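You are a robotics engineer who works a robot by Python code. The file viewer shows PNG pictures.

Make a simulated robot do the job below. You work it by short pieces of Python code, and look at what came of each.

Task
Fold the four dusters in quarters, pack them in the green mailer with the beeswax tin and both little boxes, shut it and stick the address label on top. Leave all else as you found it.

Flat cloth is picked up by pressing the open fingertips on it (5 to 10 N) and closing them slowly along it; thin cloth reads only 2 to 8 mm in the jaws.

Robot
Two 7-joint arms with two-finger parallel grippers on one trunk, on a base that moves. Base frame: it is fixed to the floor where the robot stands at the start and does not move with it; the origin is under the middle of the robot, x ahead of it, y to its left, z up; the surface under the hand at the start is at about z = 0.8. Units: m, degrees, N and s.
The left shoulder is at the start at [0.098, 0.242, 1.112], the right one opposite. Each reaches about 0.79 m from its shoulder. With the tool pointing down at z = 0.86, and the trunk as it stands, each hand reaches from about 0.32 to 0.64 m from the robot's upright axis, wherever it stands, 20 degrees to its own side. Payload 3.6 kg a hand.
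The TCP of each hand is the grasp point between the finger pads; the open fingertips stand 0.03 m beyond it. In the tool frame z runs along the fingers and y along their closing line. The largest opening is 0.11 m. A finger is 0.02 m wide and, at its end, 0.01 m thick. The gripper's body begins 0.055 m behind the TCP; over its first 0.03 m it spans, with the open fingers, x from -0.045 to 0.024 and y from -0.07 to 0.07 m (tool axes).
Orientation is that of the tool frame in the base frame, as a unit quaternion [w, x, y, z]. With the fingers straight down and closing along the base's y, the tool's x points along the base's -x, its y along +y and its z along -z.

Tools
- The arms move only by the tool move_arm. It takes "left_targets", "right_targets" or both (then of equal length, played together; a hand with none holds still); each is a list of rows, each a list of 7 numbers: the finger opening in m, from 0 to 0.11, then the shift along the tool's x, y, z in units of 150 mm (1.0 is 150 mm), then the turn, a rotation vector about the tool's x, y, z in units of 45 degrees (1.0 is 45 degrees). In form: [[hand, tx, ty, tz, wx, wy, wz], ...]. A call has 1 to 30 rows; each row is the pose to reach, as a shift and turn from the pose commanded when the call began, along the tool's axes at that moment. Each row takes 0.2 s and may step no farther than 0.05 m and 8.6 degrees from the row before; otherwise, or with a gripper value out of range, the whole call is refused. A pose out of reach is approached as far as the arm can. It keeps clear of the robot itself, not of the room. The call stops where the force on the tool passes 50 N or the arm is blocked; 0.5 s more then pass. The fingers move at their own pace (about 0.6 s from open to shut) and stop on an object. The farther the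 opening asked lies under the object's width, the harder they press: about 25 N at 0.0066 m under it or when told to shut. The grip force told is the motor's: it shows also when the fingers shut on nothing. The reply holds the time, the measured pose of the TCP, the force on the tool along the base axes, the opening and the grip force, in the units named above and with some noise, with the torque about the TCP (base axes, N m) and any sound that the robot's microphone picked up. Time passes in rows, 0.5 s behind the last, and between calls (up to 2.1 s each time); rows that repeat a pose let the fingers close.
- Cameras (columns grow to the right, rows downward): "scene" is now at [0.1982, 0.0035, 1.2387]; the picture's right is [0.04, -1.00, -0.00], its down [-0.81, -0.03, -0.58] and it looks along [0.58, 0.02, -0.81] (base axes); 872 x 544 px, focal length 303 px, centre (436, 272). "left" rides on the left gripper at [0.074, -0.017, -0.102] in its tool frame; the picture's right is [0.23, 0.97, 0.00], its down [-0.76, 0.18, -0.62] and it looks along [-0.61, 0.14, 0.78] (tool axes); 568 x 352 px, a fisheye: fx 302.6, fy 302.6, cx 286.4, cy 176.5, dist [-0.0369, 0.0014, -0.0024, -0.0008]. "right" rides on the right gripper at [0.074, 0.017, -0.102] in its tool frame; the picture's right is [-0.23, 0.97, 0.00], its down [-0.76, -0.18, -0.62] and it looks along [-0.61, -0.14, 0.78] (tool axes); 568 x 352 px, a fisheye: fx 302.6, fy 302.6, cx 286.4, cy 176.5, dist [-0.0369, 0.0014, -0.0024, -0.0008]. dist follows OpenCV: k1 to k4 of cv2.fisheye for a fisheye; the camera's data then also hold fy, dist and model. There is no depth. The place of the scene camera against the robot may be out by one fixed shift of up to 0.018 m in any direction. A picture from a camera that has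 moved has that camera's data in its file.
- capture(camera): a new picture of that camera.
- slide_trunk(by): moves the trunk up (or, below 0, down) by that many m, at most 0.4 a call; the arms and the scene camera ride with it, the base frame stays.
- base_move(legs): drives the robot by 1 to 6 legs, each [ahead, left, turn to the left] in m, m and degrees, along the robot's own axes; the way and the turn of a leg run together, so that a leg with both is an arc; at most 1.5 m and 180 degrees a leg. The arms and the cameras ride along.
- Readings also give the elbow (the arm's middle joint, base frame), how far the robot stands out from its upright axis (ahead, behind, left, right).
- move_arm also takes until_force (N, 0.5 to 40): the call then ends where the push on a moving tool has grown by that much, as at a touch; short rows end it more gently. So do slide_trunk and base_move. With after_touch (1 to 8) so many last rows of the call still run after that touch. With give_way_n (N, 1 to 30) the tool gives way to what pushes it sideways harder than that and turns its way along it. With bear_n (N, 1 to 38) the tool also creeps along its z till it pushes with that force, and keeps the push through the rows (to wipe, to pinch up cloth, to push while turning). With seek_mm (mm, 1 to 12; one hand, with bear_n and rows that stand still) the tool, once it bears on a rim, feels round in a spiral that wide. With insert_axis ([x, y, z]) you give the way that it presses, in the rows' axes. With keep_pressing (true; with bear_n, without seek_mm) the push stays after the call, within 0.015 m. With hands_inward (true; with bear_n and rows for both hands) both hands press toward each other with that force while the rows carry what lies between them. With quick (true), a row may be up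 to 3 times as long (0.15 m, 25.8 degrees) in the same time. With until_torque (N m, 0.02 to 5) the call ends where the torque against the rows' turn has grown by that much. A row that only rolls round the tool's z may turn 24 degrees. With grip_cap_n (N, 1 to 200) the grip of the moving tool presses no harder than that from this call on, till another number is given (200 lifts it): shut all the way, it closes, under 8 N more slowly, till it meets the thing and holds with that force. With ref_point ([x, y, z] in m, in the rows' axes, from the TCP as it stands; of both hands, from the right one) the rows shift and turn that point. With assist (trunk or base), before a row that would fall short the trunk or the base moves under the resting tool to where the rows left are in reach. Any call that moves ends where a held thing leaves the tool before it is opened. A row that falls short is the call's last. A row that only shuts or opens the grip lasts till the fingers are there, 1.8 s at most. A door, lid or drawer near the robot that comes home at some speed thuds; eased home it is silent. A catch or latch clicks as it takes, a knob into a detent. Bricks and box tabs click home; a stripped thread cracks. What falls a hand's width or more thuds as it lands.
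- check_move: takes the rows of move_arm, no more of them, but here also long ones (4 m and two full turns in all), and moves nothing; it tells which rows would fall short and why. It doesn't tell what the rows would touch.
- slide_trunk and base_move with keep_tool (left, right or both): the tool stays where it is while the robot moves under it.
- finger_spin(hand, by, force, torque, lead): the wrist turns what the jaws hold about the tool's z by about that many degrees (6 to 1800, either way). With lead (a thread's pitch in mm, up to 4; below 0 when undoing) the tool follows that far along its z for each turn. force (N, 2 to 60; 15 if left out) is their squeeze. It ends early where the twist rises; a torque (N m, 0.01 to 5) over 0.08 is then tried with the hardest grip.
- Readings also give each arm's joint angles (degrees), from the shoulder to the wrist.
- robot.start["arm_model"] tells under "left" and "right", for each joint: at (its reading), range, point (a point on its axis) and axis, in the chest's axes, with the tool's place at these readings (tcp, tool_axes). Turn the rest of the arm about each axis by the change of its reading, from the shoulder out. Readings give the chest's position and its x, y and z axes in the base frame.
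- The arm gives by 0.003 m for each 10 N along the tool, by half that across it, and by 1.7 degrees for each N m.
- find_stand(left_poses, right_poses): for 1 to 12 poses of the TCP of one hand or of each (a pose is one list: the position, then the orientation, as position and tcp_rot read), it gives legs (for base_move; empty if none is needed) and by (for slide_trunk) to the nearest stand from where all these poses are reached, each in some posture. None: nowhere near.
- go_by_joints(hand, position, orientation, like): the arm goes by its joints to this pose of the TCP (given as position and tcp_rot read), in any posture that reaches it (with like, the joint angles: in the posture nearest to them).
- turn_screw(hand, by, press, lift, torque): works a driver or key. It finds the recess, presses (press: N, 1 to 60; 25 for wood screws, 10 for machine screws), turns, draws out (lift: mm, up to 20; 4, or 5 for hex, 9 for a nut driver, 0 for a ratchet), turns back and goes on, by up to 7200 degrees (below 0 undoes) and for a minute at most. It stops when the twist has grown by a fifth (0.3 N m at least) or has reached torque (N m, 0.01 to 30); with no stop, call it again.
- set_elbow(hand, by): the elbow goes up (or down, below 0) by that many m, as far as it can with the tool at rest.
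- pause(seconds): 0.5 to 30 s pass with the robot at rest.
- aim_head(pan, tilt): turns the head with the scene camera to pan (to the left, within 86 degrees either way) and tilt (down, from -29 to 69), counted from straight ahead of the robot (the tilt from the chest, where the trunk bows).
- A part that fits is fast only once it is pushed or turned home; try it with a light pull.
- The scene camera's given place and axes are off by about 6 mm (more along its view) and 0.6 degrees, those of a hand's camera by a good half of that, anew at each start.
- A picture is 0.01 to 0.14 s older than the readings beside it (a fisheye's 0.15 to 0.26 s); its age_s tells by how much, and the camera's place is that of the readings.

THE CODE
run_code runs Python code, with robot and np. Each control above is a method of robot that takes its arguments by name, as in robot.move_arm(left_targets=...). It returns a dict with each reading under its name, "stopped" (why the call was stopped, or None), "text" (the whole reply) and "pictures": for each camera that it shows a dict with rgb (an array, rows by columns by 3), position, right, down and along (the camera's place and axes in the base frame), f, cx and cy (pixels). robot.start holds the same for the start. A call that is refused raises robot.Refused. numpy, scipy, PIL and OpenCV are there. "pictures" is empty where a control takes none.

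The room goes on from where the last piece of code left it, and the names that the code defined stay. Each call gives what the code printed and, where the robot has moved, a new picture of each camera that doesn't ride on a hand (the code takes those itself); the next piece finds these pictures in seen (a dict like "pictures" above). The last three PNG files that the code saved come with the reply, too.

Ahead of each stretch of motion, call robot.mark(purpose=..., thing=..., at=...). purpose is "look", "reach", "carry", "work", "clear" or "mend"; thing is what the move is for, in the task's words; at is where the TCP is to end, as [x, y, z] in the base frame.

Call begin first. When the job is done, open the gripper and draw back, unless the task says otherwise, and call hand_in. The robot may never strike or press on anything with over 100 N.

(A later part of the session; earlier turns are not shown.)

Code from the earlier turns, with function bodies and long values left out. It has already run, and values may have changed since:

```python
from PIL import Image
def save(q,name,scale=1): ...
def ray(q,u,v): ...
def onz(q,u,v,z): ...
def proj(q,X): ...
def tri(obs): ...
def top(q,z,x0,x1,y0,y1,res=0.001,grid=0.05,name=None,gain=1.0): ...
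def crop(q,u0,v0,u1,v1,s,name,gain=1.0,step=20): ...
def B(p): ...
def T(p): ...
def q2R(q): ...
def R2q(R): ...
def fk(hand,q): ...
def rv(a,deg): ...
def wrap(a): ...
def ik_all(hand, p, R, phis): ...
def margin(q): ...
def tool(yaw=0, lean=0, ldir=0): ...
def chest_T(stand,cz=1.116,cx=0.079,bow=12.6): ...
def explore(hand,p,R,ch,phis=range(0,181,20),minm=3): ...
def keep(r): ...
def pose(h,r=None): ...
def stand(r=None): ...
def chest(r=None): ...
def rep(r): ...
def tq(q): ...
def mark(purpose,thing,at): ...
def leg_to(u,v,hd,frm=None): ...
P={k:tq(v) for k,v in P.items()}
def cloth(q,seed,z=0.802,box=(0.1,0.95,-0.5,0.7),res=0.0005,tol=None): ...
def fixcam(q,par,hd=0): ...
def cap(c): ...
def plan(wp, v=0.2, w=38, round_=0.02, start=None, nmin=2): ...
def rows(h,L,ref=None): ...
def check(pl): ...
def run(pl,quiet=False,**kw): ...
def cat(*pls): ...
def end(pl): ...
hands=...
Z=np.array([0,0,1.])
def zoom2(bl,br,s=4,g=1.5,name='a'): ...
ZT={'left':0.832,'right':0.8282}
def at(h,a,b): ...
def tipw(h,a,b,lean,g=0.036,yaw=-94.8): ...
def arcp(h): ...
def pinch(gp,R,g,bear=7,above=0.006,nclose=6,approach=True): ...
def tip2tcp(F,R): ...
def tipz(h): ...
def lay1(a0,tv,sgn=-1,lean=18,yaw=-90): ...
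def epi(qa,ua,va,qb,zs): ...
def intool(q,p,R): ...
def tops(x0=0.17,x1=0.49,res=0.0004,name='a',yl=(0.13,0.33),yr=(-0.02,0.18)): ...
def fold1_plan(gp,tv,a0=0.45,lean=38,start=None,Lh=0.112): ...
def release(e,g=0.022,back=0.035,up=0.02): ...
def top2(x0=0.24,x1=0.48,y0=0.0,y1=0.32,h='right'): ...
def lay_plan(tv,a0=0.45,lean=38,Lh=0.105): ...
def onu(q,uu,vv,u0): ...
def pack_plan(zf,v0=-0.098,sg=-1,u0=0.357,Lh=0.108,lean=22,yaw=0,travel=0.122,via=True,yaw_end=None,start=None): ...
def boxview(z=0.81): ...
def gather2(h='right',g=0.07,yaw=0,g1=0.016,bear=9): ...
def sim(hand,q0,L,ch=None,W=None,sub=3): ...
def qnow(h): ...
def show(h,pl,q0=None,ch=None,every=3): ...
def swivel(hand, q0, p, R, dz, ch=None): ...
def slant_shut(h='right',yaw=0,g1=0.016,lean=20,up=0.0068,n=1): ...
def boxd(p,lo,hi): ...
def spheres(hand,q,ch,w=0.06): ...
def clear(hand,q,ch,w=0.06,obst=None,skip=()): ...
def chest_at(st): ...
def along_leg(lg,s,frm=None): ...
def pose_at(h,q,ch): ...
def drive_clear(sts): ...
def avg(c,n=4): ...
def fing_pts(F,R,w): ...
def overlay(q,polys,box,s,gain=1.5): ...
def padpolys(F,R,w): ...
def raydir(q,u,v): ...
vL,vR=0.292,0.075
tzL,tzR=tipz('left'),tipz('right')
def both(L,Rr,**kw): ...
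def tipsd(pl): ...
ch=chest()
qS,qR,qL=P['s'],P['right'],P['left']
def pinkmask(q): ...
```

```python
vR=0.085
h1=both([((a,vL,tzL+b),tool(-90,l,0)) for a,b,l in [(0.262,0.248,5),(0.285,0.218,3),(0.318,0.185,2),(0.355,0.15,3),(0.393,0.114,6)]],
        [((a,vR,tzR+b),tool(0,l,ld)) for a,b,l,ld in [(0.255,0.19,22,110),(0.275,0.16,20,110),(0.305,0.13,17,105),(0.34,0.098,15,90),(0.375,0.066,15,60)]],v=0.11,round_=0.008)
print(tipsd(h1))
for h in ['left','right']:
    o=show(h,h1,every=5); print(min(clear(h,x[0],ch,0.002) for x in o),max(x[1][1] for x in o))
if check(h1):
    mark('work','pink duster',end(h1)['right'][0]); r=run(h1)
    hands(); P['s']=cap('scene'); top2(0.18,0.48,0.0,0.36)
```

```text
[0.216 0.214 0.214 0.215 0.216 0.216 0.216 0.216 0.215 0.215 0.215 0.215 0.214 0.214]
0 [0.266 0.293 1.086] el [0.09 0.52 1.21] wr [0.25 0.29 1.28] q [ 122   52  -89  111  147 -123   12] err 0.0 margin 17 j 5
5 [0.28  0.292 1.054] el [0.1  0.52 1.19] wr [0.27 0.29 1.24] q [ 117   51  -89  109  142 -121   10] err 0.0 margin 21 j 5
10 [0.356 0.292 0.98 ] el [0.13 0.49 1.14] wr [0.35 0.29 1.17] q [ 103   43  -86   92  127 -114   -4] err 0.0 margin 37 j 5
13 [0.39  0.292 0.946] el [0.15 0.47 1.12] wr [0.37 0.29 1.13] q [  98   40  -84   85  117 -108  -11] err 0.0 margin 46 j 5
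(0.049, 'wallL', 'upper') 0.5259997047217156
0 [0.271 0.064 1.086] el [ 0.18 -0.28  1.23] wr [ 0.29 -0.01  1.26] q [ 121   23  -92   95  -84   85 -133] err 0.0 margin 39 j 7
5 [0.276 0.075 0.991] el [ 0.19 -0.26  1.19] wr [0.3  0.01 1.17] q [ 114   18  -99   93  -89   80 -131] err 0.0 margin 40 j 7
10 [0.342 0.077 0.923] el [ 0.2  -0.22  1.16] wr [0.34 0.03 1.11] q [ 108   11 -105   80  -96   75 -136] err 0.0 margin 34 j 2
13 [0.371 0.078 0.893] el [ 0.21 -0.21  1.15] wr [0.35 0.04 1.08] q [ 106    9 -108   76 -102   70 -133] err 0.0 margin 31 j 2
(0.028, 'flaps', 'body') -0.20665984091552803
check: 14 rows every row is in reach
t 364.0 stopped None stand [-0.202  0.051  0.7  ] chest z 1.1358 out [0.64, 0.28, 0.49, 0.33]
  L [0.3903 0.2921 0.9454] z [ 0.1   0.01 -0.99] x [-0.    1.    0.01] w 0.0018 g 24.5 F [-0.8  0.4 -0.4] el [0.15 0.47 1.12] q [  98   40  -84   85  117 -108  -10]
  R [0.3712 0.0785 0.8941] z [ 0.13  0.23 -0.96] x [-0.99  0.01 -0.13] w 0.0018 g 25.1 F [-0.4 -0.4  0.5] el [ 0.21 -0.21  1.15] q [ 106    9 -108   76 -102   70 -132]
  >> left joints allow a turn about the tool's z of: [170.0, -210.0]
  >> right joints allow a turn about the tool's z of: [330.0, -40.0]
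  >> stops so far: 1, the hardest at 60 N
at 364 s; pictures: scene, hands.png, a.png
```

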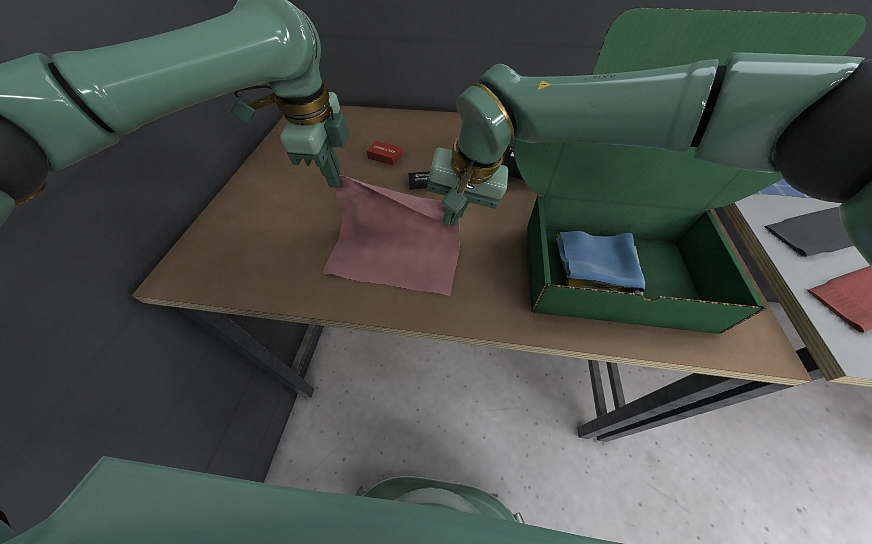

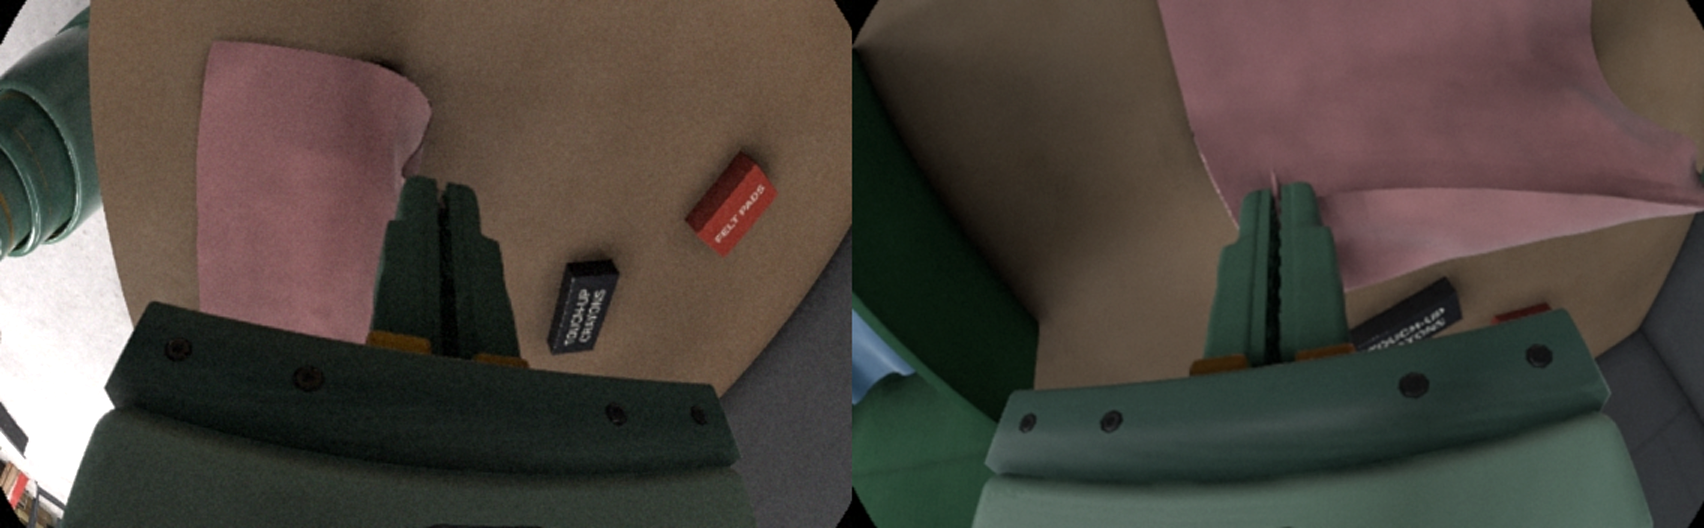

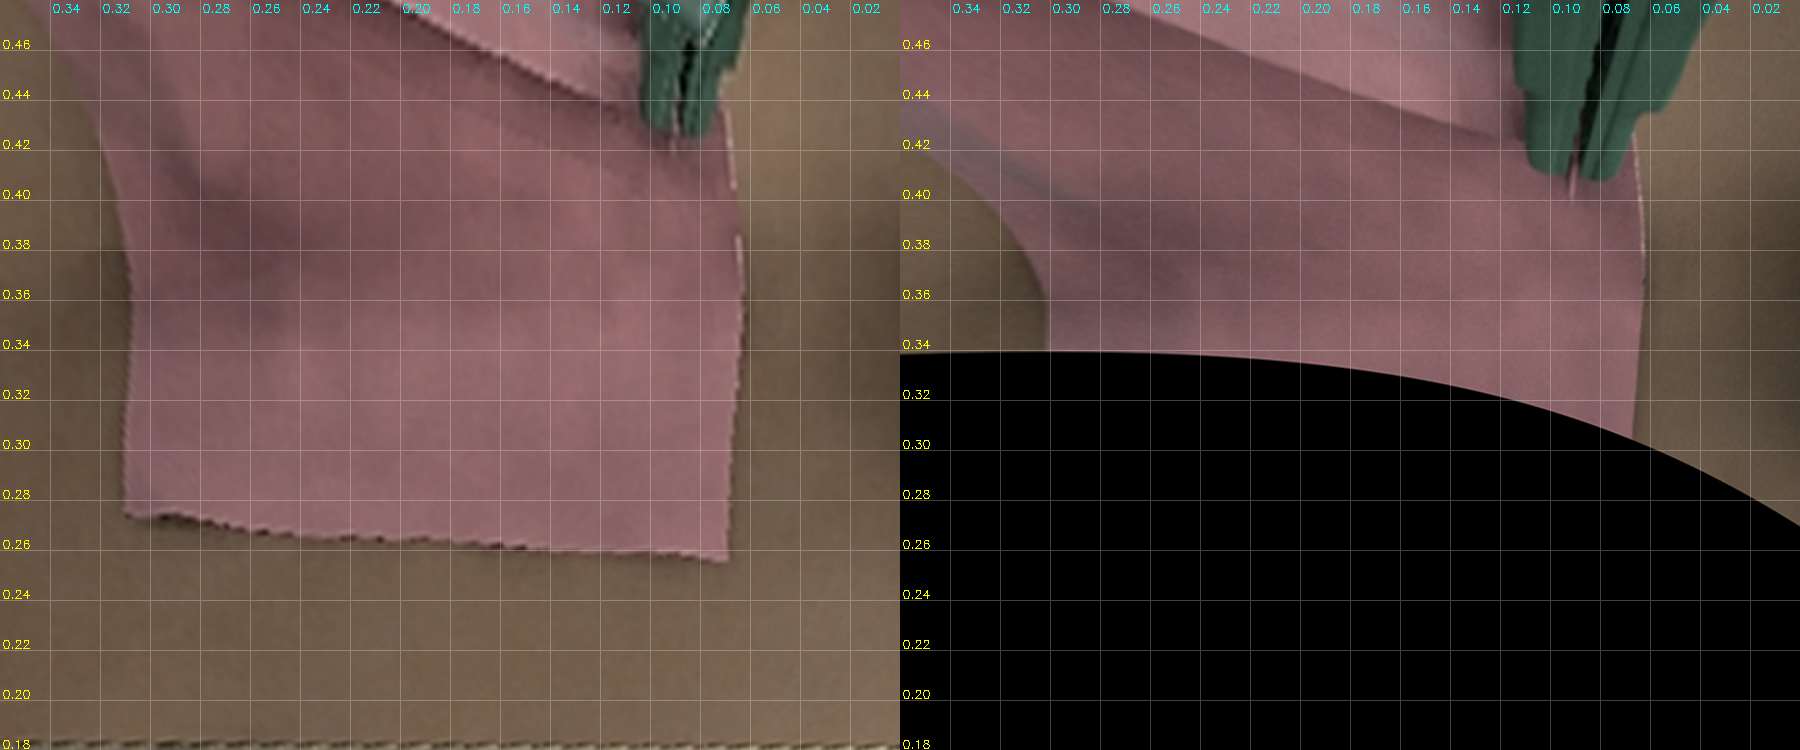

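```python
h2=both([((a,v,tzL+b),tool(-90,l,0)) for a,v,b,l in [(0.381,0.294,0.10,11),(0.355,0.296,0.083,17),(0.323,0.298,0.055,24),(0.302,0.299,0.028,30),(0.290,0.299,0.011,34)]],
        [((a,v,tzR+b),tool(0,l,ld)) for a,v,b,l,ld in [(0.360,0.083,0.068,17,70),(0.335,0.081,0.062,20,80),(0.303,0.079,0.045,23,88),(0.281,0.078,0.025,26,92),(0.268,0.078,0.011,28,95)]],v=0.10,round_=0.008)
print(tipsd(h2)); ok=True
rl=release(end(h2),g=0.02,back=0.03,up=0.02)
for h in ['left','right']:
    o=show(h,cat(h2,rl),every=4); c=min(clear(h,x[0],ch,0.002) for x in o); print(c,max(x[1][1] for x in o)); ok&=c[0]>0.01
if ok and check(h2):
    mark('work','pink duster',end(h2)['right'][0]); r=run(h2)
    hands(); P['s']=cap('scene'); top2(0.18,0.48,0.0,0.36)
```

```text
[0.214 0.215 0.216 0.218 0.219 0.22  0.221 0.222 0.222 0.222]
0 [0.386 0.293 0.941] el [0.14 0.48 1.12] wr [0.36 0.29 1.13] q [  97   41  -84   88  115 -107  -10] err 0.0 margin 48 j 5
4 [0.327 0.297 0.897] el [0.09 0.53 1.09] wr [0.26 0.3  1.07] q [ 88  54 -84 114  90 -94   0] err 0.0 margin 29 j 4
8 [0.277 0.299 0.843] el [0.05 0.55 1.05] wr [0.17 0.3  1.  ] q [ 75  61 -88 129  59 -85  11] err 0.0 margin 15 j 4
12 [0.273 0.299 0.856] el [0.04 0.56 1.06] wr [0.17 0.3  1.01] q [ 76  62 -88 131  60 -87  12] err 0.0 margin 12 j 4
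13 [0.265 0.299 0.888] el [0.04 0.56 1.07] wr [0.16 0.3  1.05] q [ 80  64 -86 135  67 -91  14] err 0.0 margin 8 j 4
(0.013, 'wallL', 'upper') 0.5617210841028323
0 [0.367 0.077 0.894] el [ 0.21 -0.21  1.15] wr [0.34 0.03 1.08] q [ 106   10 -107   78 -102   70 -132] err 0.0 margin 32 j 2
4 [0.316 0.069 0.879] el [ 0.2  -0.26  1.13] wr [ 0.31 -0.    1.06] q [ 102   18 -105   91 -102   64 -127] err 0.0 margin 41 j 2
8 [0.273 0.064 0.84 ] el [ 0.19 -0.29  1.09] wr [ 0.28 -0.02  1.01] q [  95   24 -104   98 -103   56 -123] err 0.0 margin 42 j 3
12 [0.27  0.066 0.854] el [ 0.19 -0.29  1.1 ] wr [ 0.28 -0.02  1.02] q [  96   24 -104   99 -102   57 -123] err 0.0 margin 43 j 3
13 [0.271 0.059 0.887] el [ 0.19 -0.3   1.12] wr [ 0.28 -0.03  1.05] q [ 100   26 -102  102 -100   60 -124] err 0.0 margin 42 j 4
(0.021, 'tray', 'body') -0.2130149456063497
check: 10 rows every row is in reach
t 366.8 stopped None stand [-0.202  0.051  0.7  ] chest z 1.1358 out [0.53, 0.28, 0.56, 0.41]
  L [0.2726 0.2984 0.8386] z [ 0.56 -0.01 -0.83] x [ 0.01  1.   -0.01] w 0.0018 g 25.7 F [-1.5  0.3 -0.7] el [0.04 0.56 1.05] q [ 73  62 -88 130  56 -84  11]
  R [0.2688 0.0641 0.8361] z [-0.04  0.46 -0.89] x [-1.   -0.01  0.04] w 0.0018 g 25.2 F [ 0.2 -0.2  0.3] el [ 0.19 -0.29  1.09] q [  94   24 -104   98 -103   56 -123]
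  >> left joints allow a turn about the tool's z of: [210.0, -170.0]
  >> right joints allow a turn about the tool's z of: [330.0, -50.0]
  >> stops so far: 1, the hardest at 60 N
at 367 s; pictures: scene, hands.png, a.png
```

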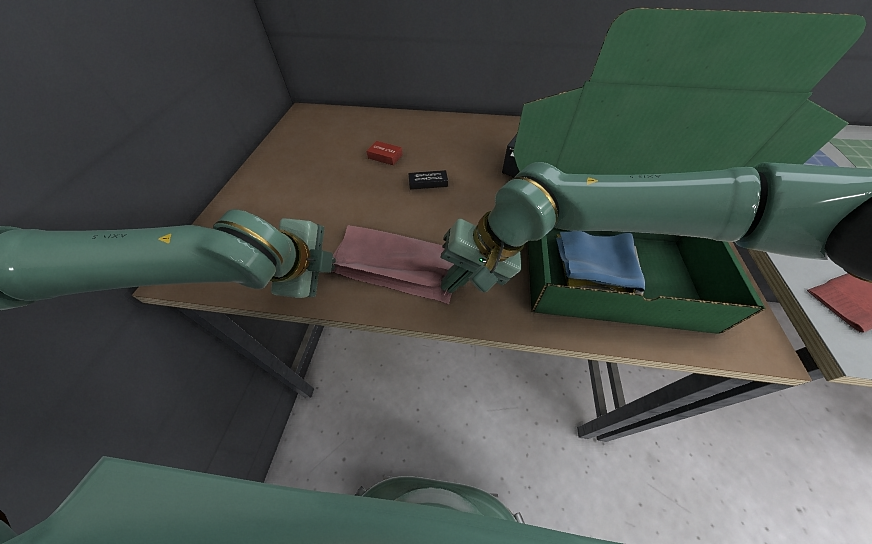

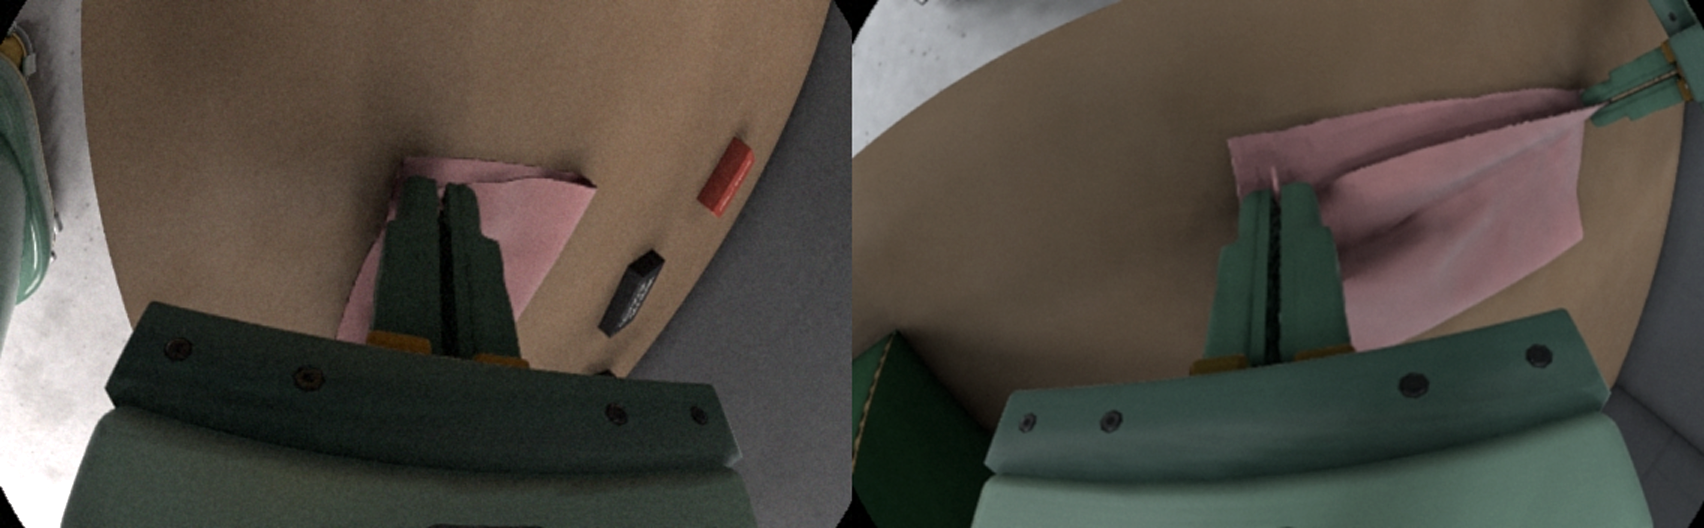

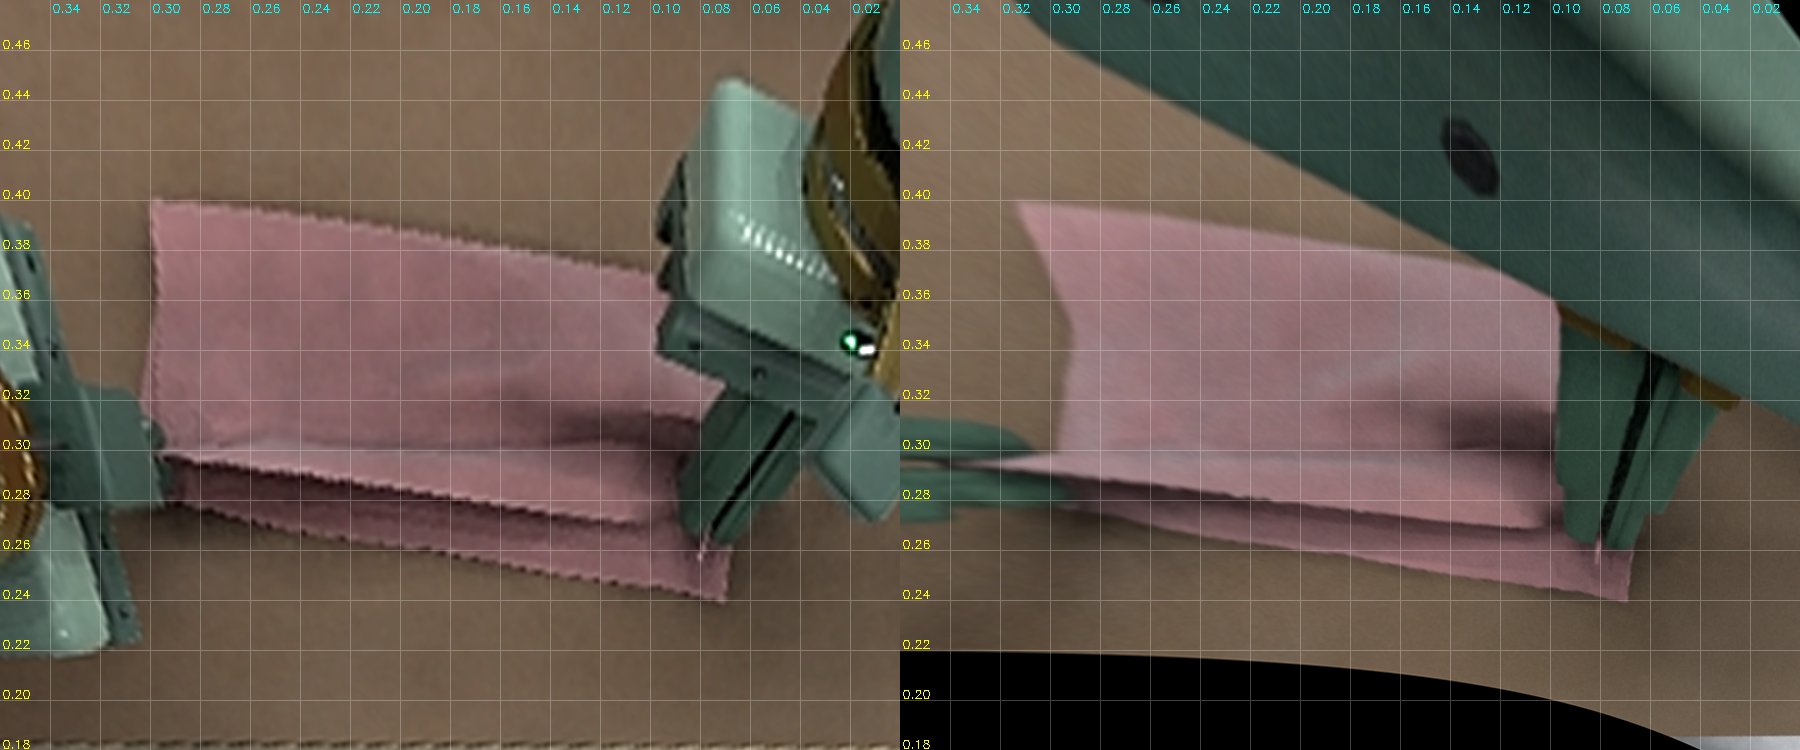

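```python
e=end(h2); pr_,Rr_,_=e['right']; pl0,Rl0,_=e['left']
adj={'left':[(pl0,Rl0,0)]*2,'right':[(pr_+[-0.004,-0.001,0],Rr_,0),(pr_+[-0.008,-0.002,-0.001],Rr_,0)]}
rl=release(end(adj),g=0.02,back=0.03,up=0.012)
rl={h:L[:3] for h,L in rl.items()}
mid=np.array([0.318,0.186,ZT['right']+0.002])
go=plan({'left':[((0.275,0.298,0.895),tool(-90,24,0),0.02),((0.33,0.325,0.945),tool(-90,8,0),0.04),((0.36,0.345,0.965),tool(-90),0.04)],
         'right':[((0.262,0.062,0.885),tool(-2,22,95),0.02),((0.30,0.15,0.885),tool(-8,5,95),0.07),(mid+Z*0.03,tool(-9),0.07)]},v=0.16,round_=0.012,start=end(rl))
al=cat(adj,rl,go); ok=True
for h in ['left','right']:
    o=show(h,al,every=4); c=min(clear(h,x[0],ch,0.02) for x in o); print(c,max(x[1][1] for x in o)); ok&=c[0]>0.008
if ok and check(al):
    mark('clear','pink duster',mid+Z*0.03); r=run(al)
    hands(); P['s']=cap('scene'); top2(0.18,0.48,0.0,0.36)
```

```text
0 [0.273 0.299 0.838] el [0.04 0.55 1.05] wr [0.17 0.3  1.  ] q [ 73  61 -88 129  56 -85  12] err 0.0 margin 14 j 4
4 [0.273 0.299 0.856] el [0.04 0.56 1.06] wr [0.17 0.3  1.01] q [ 75  62 -87 131  60 -87  12] err 0.0 margin 12 j 4
8 [0.304 0.312 0.921] el [0.08 0.54 1.1 ] wr [0.25 0.31 1.1 ] q [  91   57  -83  117  102 -100    0] err 0.0 margin 27 j 4
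12 [0.36  0.345 0.965] el [0.12 0.51 1.13] wr [0.36 0.35 1.15] q [ 100   47  -85   87  128 -116  -12] err 0.0 margin 35 j 5
(0.019, 'wallL', 'upper') 0.556523598400588
0 [0.265 0.063 0.836] el [ 0.19 -0.29  1.09] wr [ 0.27 -0.03  1.  ] q [  94   24 -105   99 -104   55 -122] err 0.0 margin 42 j 3
4 [0.262 0.064 0.853] el [ 0.19 -0.29  1.1 ] wr [ 0.27 -0.02  1.02] q [  96   25 -104  101 -103   57 -121] err 0.0 margin 42 j 4
8 [0.282 0.108 0.885] el [ 0.21 -0.2   1.15] wr [0.29 0.07 1.07] q [ 105    8 -106   88 -102   73 -117] err 0.0 margin 31 j 2
12 [0.318 0.186 0.86 ] el [ 0.18 -0.06  1.12] wr [0.32 0.19 1.05] q [ 102  -20 -113   48  -99   87 -131] err 0.0 margin 3 j 2
(0.019, 'tray', 'body') -0.05547075865940885
check: 13 rows every row is in reach
t 369.9 stopped None stand [-0.202  0.051  0.7  ] chest z 1.1357 out [0.62, 0.28, 0.52, 0.31]
  L [0.36   0.3448 0.9646] z [-0. -0. -1.] x [-0.  1. -0.] w 0.0398 g 0.0 F [-0.9  0.7 -0.5] el [0.12 0.51 1.13] q [ 100   47  -84   88  128 -117  -11]
  R [0.3181 0.1861 0.8601] z [-0.01  0.01 -1.  ] x [-0.99  0.16  0.01] w 0.0697 g 0.0 F [-0.4 -0.4 -0.1] el [ 0.18 -0.06  1.12] q [ 102  -20 -113   48  -98   87 -131]
  >> left joints allow a turn about the tool's z of: [190.0, -210.0]
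  >> right joints allow a turn about the tool's z of: [310.0, -40.0]
  >> stops so far: 1, the hardest at 60 N
at 370 s; pictures: scene, hands.png, a.png
```

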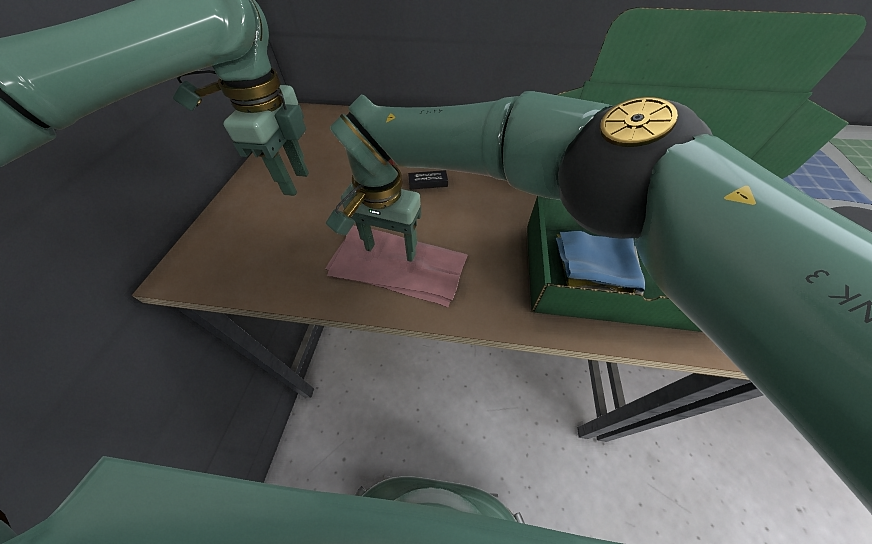

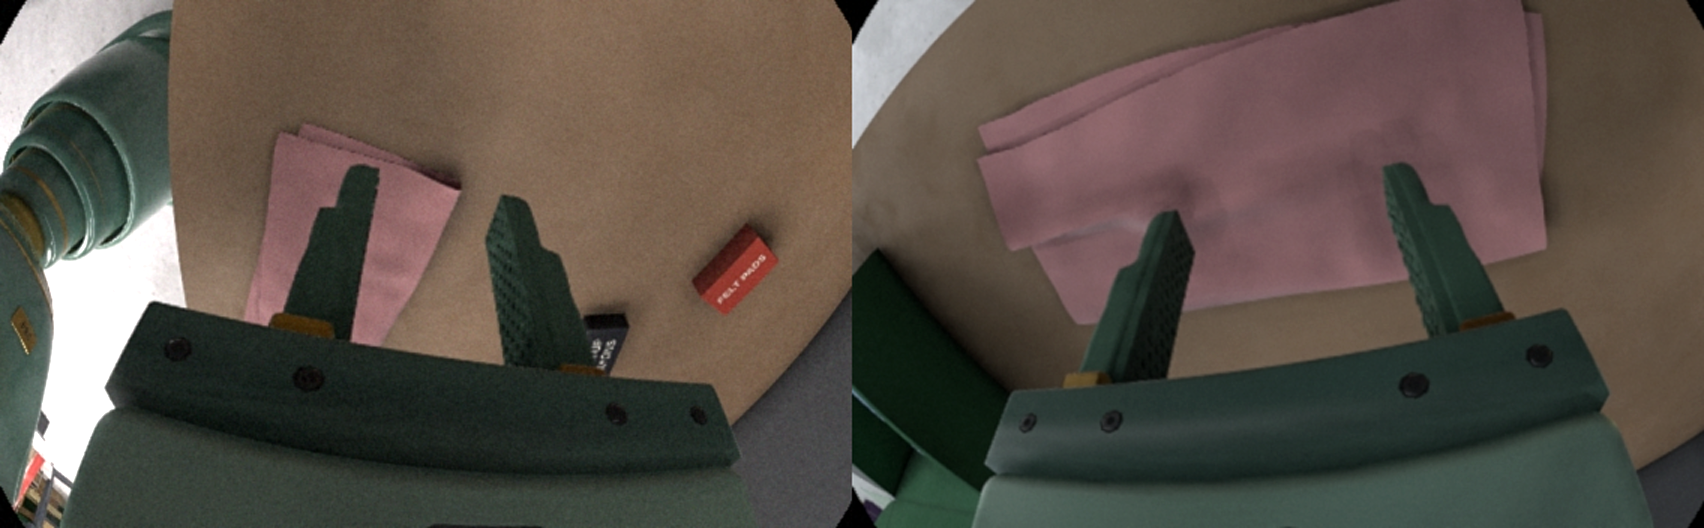

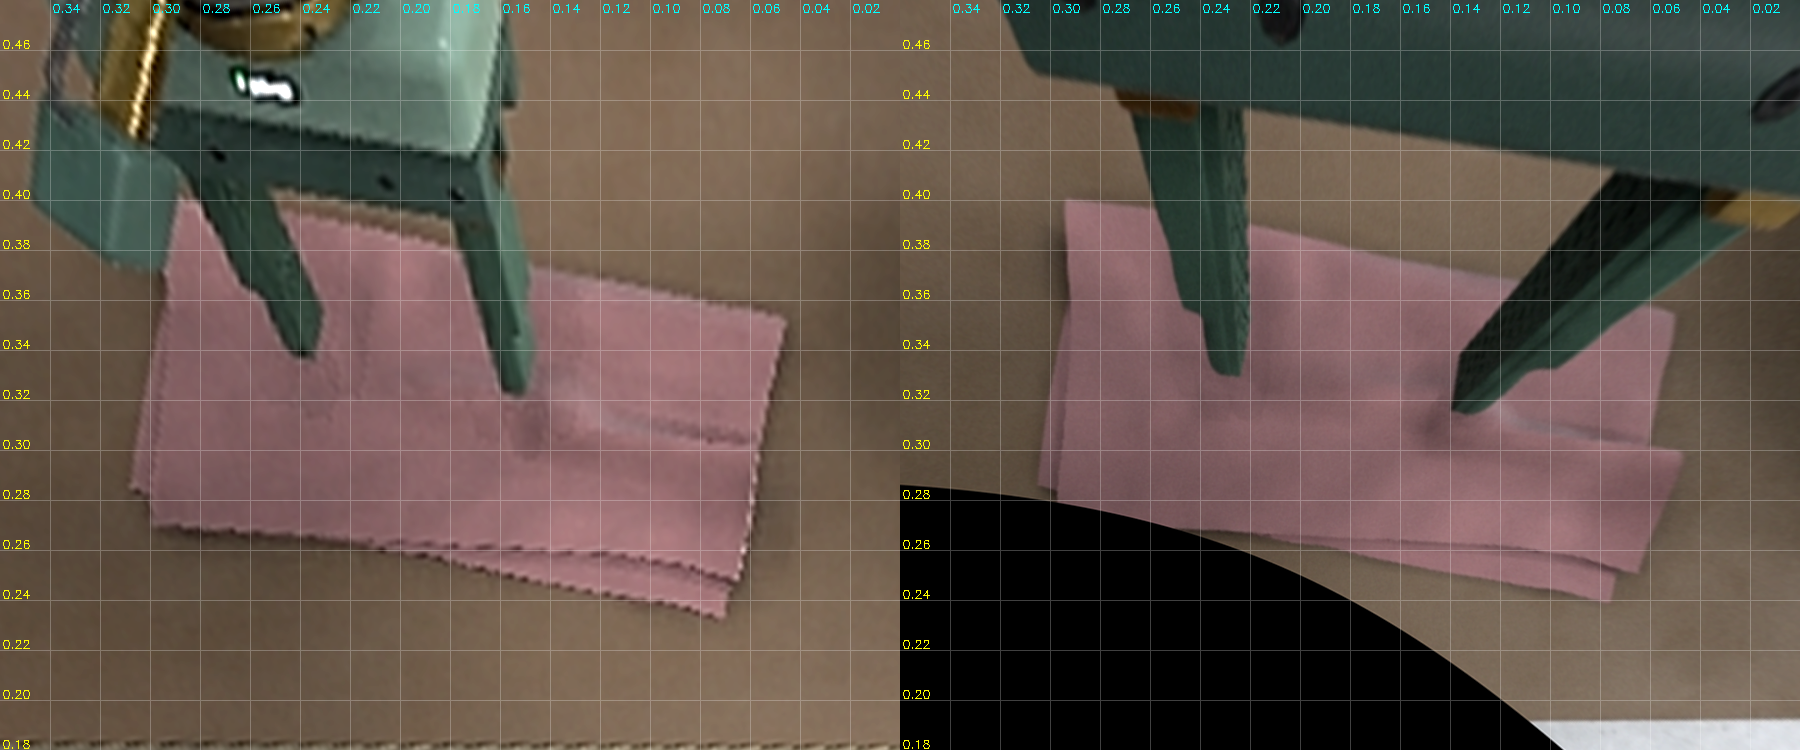

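```python
mid=np.array([0.320,0.176,ZT['right']+0.002])
mark('work','pink duster',mid)
r=run(plan({'right':[(mid+Z*0.008,tool(-9.5),0.07)]},v=0.1),quiet=True)
r=gather2()
r=slant_shut(yaw=-9.5)
hands(); P['s']=cap('scene'); top2(0.18,0.48,0.0,0.36)
```

```text
t 375.4 stopped None stand [-0.202  0.051  0.7  ] chest z 1.1359 out [0.62, 0.28, 0.52, 0.31]
  L [0.3596 0.3448 0.9652] z [ 0. -0. -1.] x [-0.  1. -0.] w 0.0398 g 0.0 F [-0.9  0.9 -0.4] el [0.12 0.51 1.13] q [ 100   47  -84   88  128 -117  -11]
  R [0.3206 0.1759 0.8297] z [ 0.01 -0.   -1.  ] x [-0.99  0.16 -0.01] w 0.0138 g 1.9 F [-0.5 -0.8 11.5] el [ 0.18 -0.06  1.11] q [  99  -19 -115   47 -100   84 -130]
  >> right joints allow a turn about the tool's z of: [310.0, -40.0]
  >> stops so far: 1, the hardest at 60 N
t 377.3 stopped None stand [-0.201  0.051  0.7  ] chest z 1.1358 out [0.62, 0.28, 0.52, 0.3]
  L [0.36   0.3451 0.9651] z [-0. -0. -1.] x [-0.  1. -0.] w 0.0398 g 0.1 F [-0.9  0.7 -0.2] el [0.12 0.51 1.13] q [ 100   47  -84   88  128 -117  -11]
  R [0.3185 0.1651 0.8319] z [ 0.06  0.34 -0.94] x [-0.99  0.17 -0.  ] w 0.0086 g 22.5 F [ 0.1 -0.7  5.9] el [ 0.2  -0.16  1.1 ] q [  96    0 -106   72 -104   61 -114]
  >> right joints allow a turn about the tool's z of: [310.0, -50.0]
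  >> stops so far: 1, the hardest at 60 N
at 377 s; pictures: scene, hands.png, a.png
```

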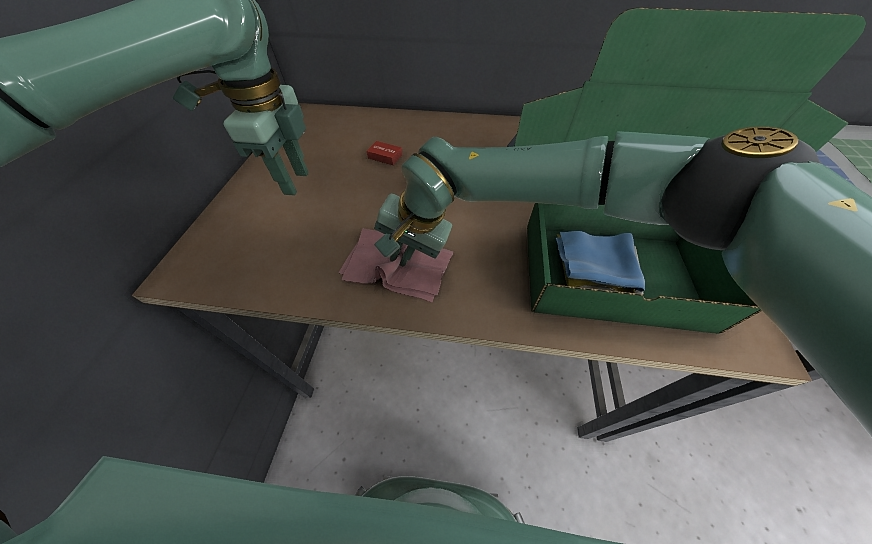

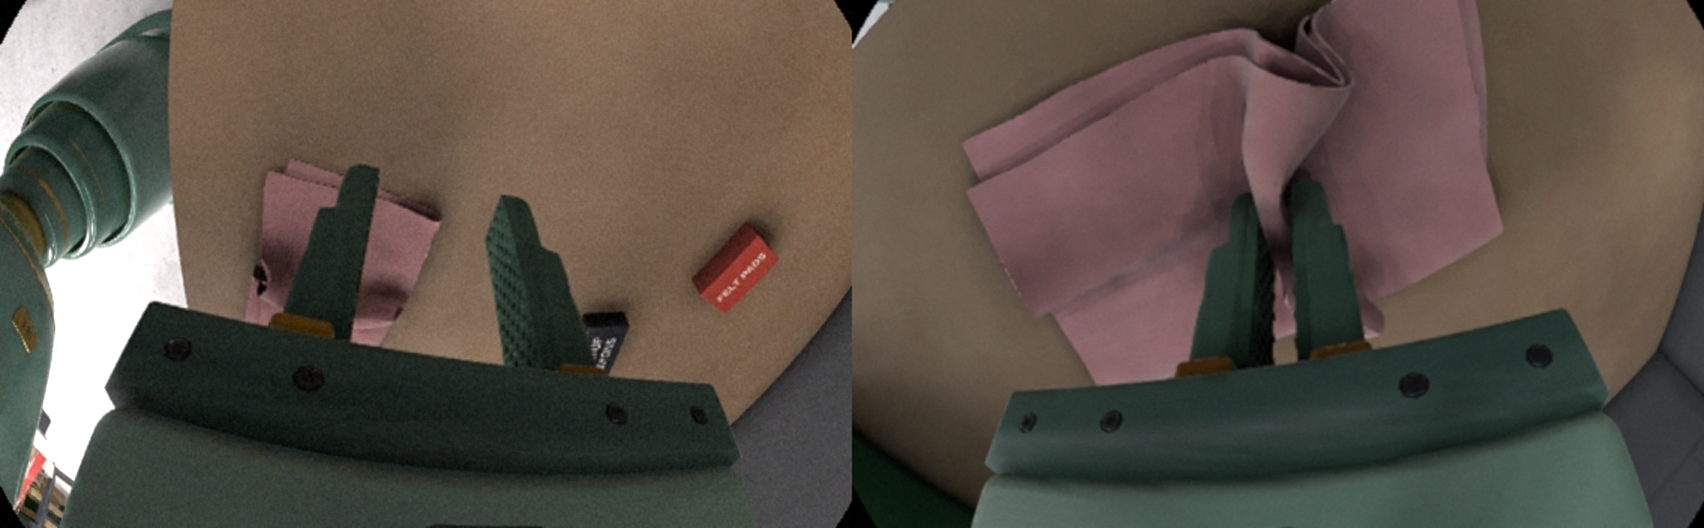

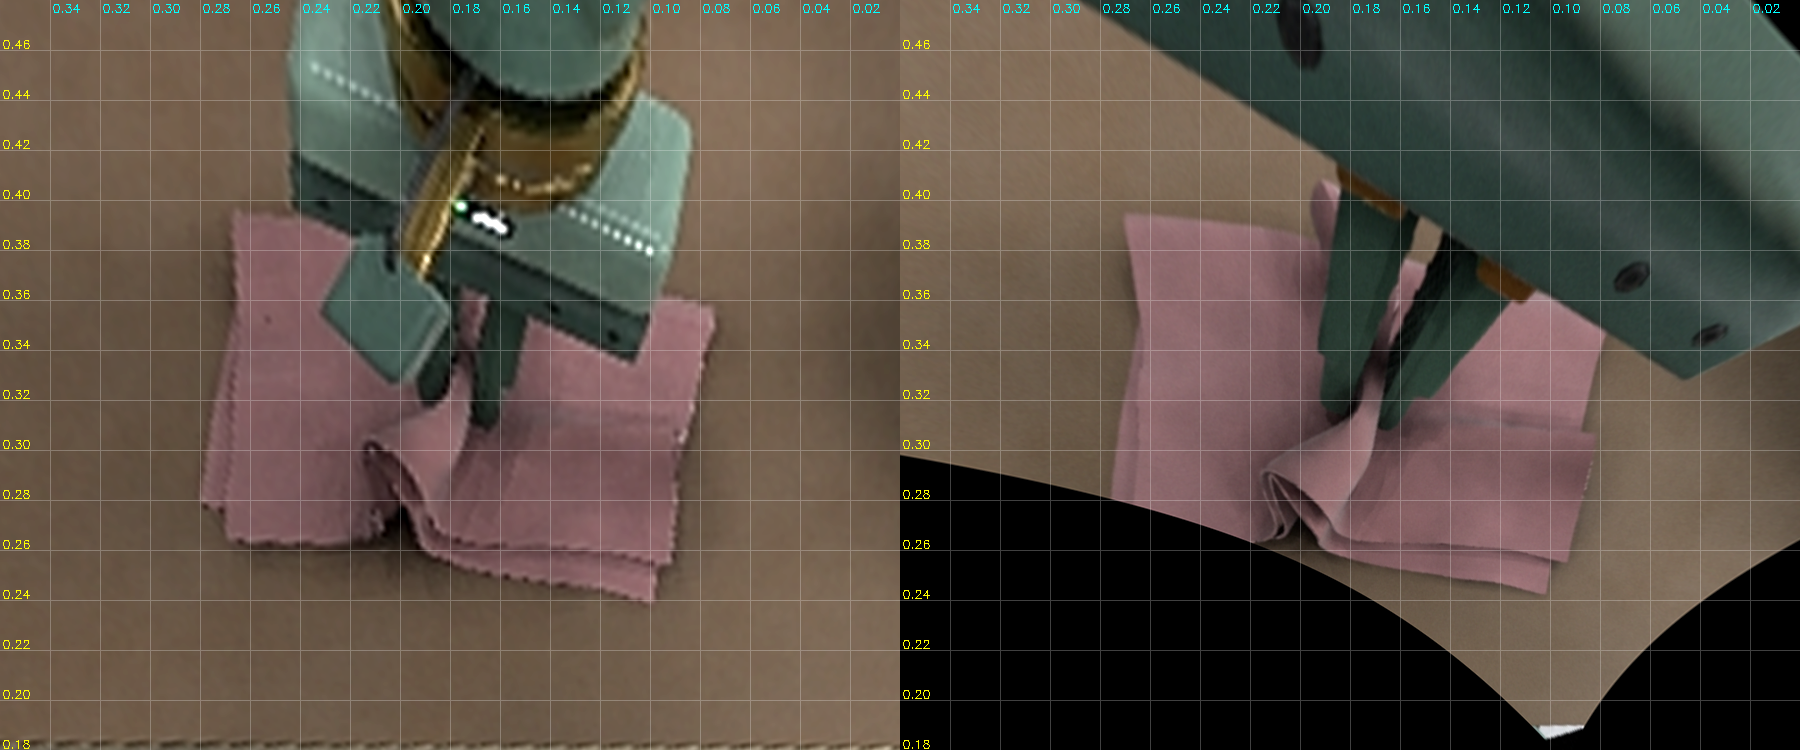

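```python
p,R=pose('right'); F=p+R[:,2]*0.03
R1=tool(-9.5,30,80.5); p1=tip2tcp(F+[0,0,0.003],R1)
pl=plan({'right':[(p1,R1,0.015)]},v=0.1)
pl['right']+=[(p1,R1,0.0)]
mark('mend','pink duster',p1)
r=run(pl)
hands(); P['s']=cap('scene'); crop(P['right'],180,0,420,250,4,'a',1.4)
```

```text
t 378.6 stopped None stand [-0.201  0.051  0.7  ] chest z 1.1358 out [0.62, 0.28, 0.52, 0.31]
  L [0.3599 0.345  0.9651] z [-0. -0. -1.] x [-0.  1. -0.] w 0.0398 g 0.1 F [-1.1  0.9 -0.2] el [0.12 0.51 1.13] q [ 100   47  -84   88  128 -117  -11]
  R [0.318  0.1607 0.8319] z [ 0.08  0.49 -0.87] x [-0.99  0.16  0.  ] w 0.0086 g 22.1 F [-0.  -1.1  3.6] el [ 0.2  -0.19  1.08] q [  93    6 -103   78 -106   52 -112]
  >> right joints allow a turn about the tool's z of: [310.0, -60.0]
  >> stops so far: 1, the hardest at 60 N
at 379 s; pictures: scene, hands.png, a.png
```

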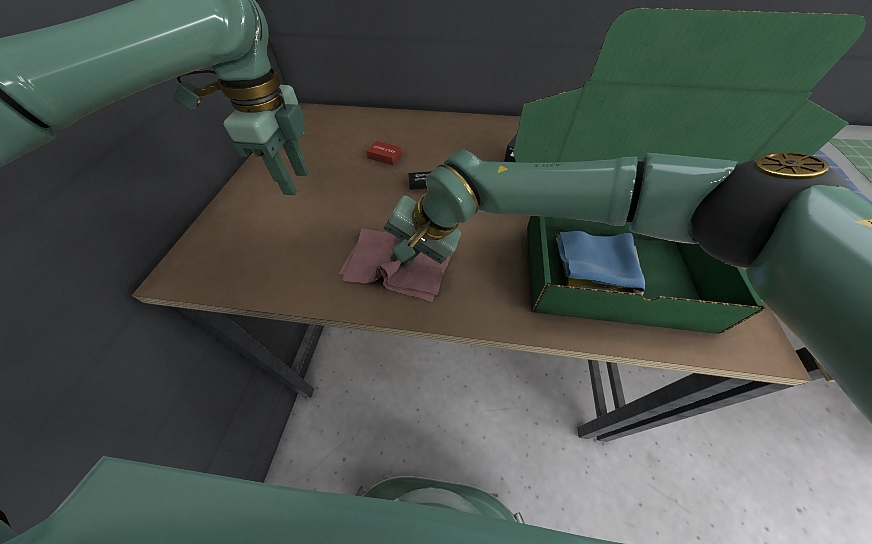

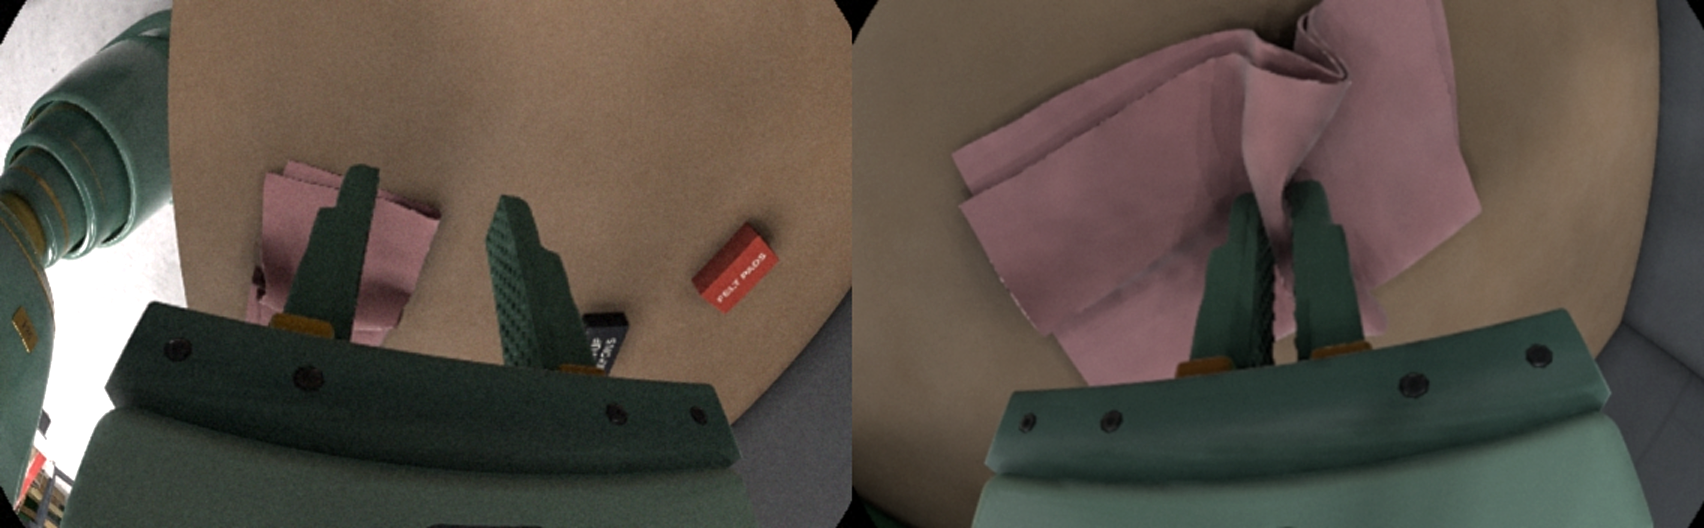

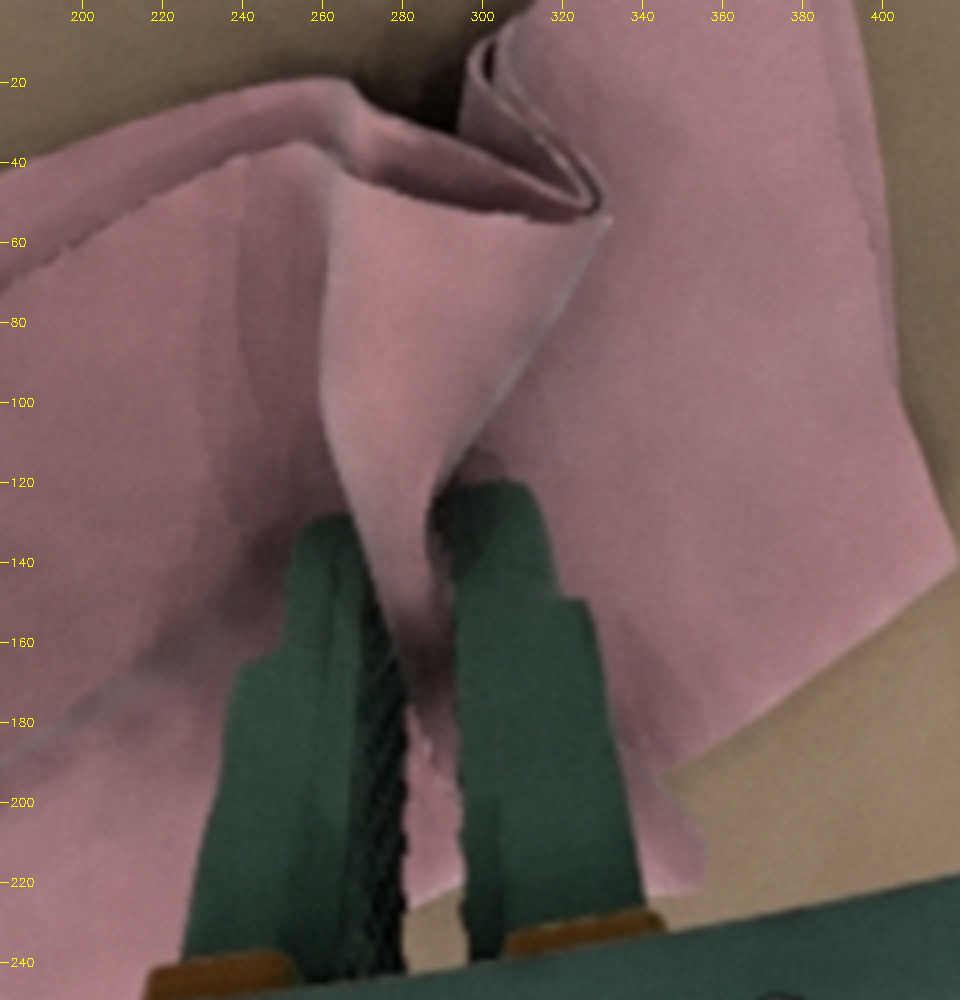

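```python
p,R=pose('right'); F=p+R[:,2]*0.03; print(F)
F1_=np.array([F[0]-0.003,F[1]-0.06,tipz('right')+0.008]); Ra=tool(-9.5,22,80.5); Rb=tool(-9.5,16,-99.5)
F2_=F1_+[0,0.001,-0.0005]
pa=plan({'right':[(tip2tcp(F1_,Ra),Ra,0)]},v=0.1)
pb=plan({'right':[(tip2tcp((F1_+F2_)/2-Z*0.002,tool(-9.5)),tool(-9.5),0.018),(tip2tcp(F2_,Rb),Rb,0.018)]},v=0.1,start=end(pa))
pb['right']+=[(tip2tcp(F2_,Rb),Rb,0.0)]
al=cat(pa,pb); o=show('right',al)
if check(al):
    mark('mend','pink duster',tip2tcp(F2_,Rb)); r=run(al)
    hands(); P['s']=cap('scene'); crop(P['right'],180,0,420,250,4,'a',1.4)
```

```text
[0.3204 0.1753 0.8058]
0 [0.318 0.155 0.832] el [ 0.2  -0.19  1.08] wr [0.3  0.06 1.  ] q [  93    7 -104   79 -106   53 -112] err 0.0 margin 29 j 2
3 [0.316 0.11  0.834] el [ 0.2  -0.22  1.1 ] wr [0.3  0.04 1.01] q [  97   11 -107   84 -105   58 -113] err 0.0 margin 34 j 2
6 [0.316 0.109 0.834] el [ 0.21 -0.19  1.12] wr [0.31 0.07 1.02] q [ 100    5 -110   79 -104   67 -116] err 0.0 margin 28 j 2
9 [0.318 0.12  0.834] el [ 0.19 -0.09  1.13] wr [0.32 0.14 1.02] q [ 103  -13 -119   57  -99   88 -129] err 0.0 margin 10 j 2
12 [0.319 0.124 0.835] el [ 0.17 -0.05  1.12] wr [0.33 0.18 1.02] q [ 102  -22 -125   43  -99   99 -139] err 0.0 margin 0 j 2
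check: 13 rows every row is in reach
t 382.3 stopped None stand [-0.202  0.051  0.7  ] chest z 1.1371 out [0.62, 0.28, 0.52, 0.31]
  L [0.3601 0.3452 0.9648] z [-0. -0. -1.] x [-0.  1. -0.] w 0.0398 g 0.0 F [-1.   0.8 -0.2] el [0.12 0.5  1.13] q [ 100   47  -84   87  128 -117  -11]
  R [0.3186 0.1244 0.8329] z [-0.04 -0.27 -0.96] x [-0.99  0.17 -0.  ] w 0.0081 g 20.7 F [-0.1 -0.2  1.6] el [ 0.17 -0.05  1.11] q [ 100  -22 -122   43 -102  100 -139]
  >> right joints allow a turn about the tool's z of: [320.0, -30.0]
  >> stops so far: 1, the hardest at 60 N
at 382 s; pictures: scene, hands.png, a.png
```

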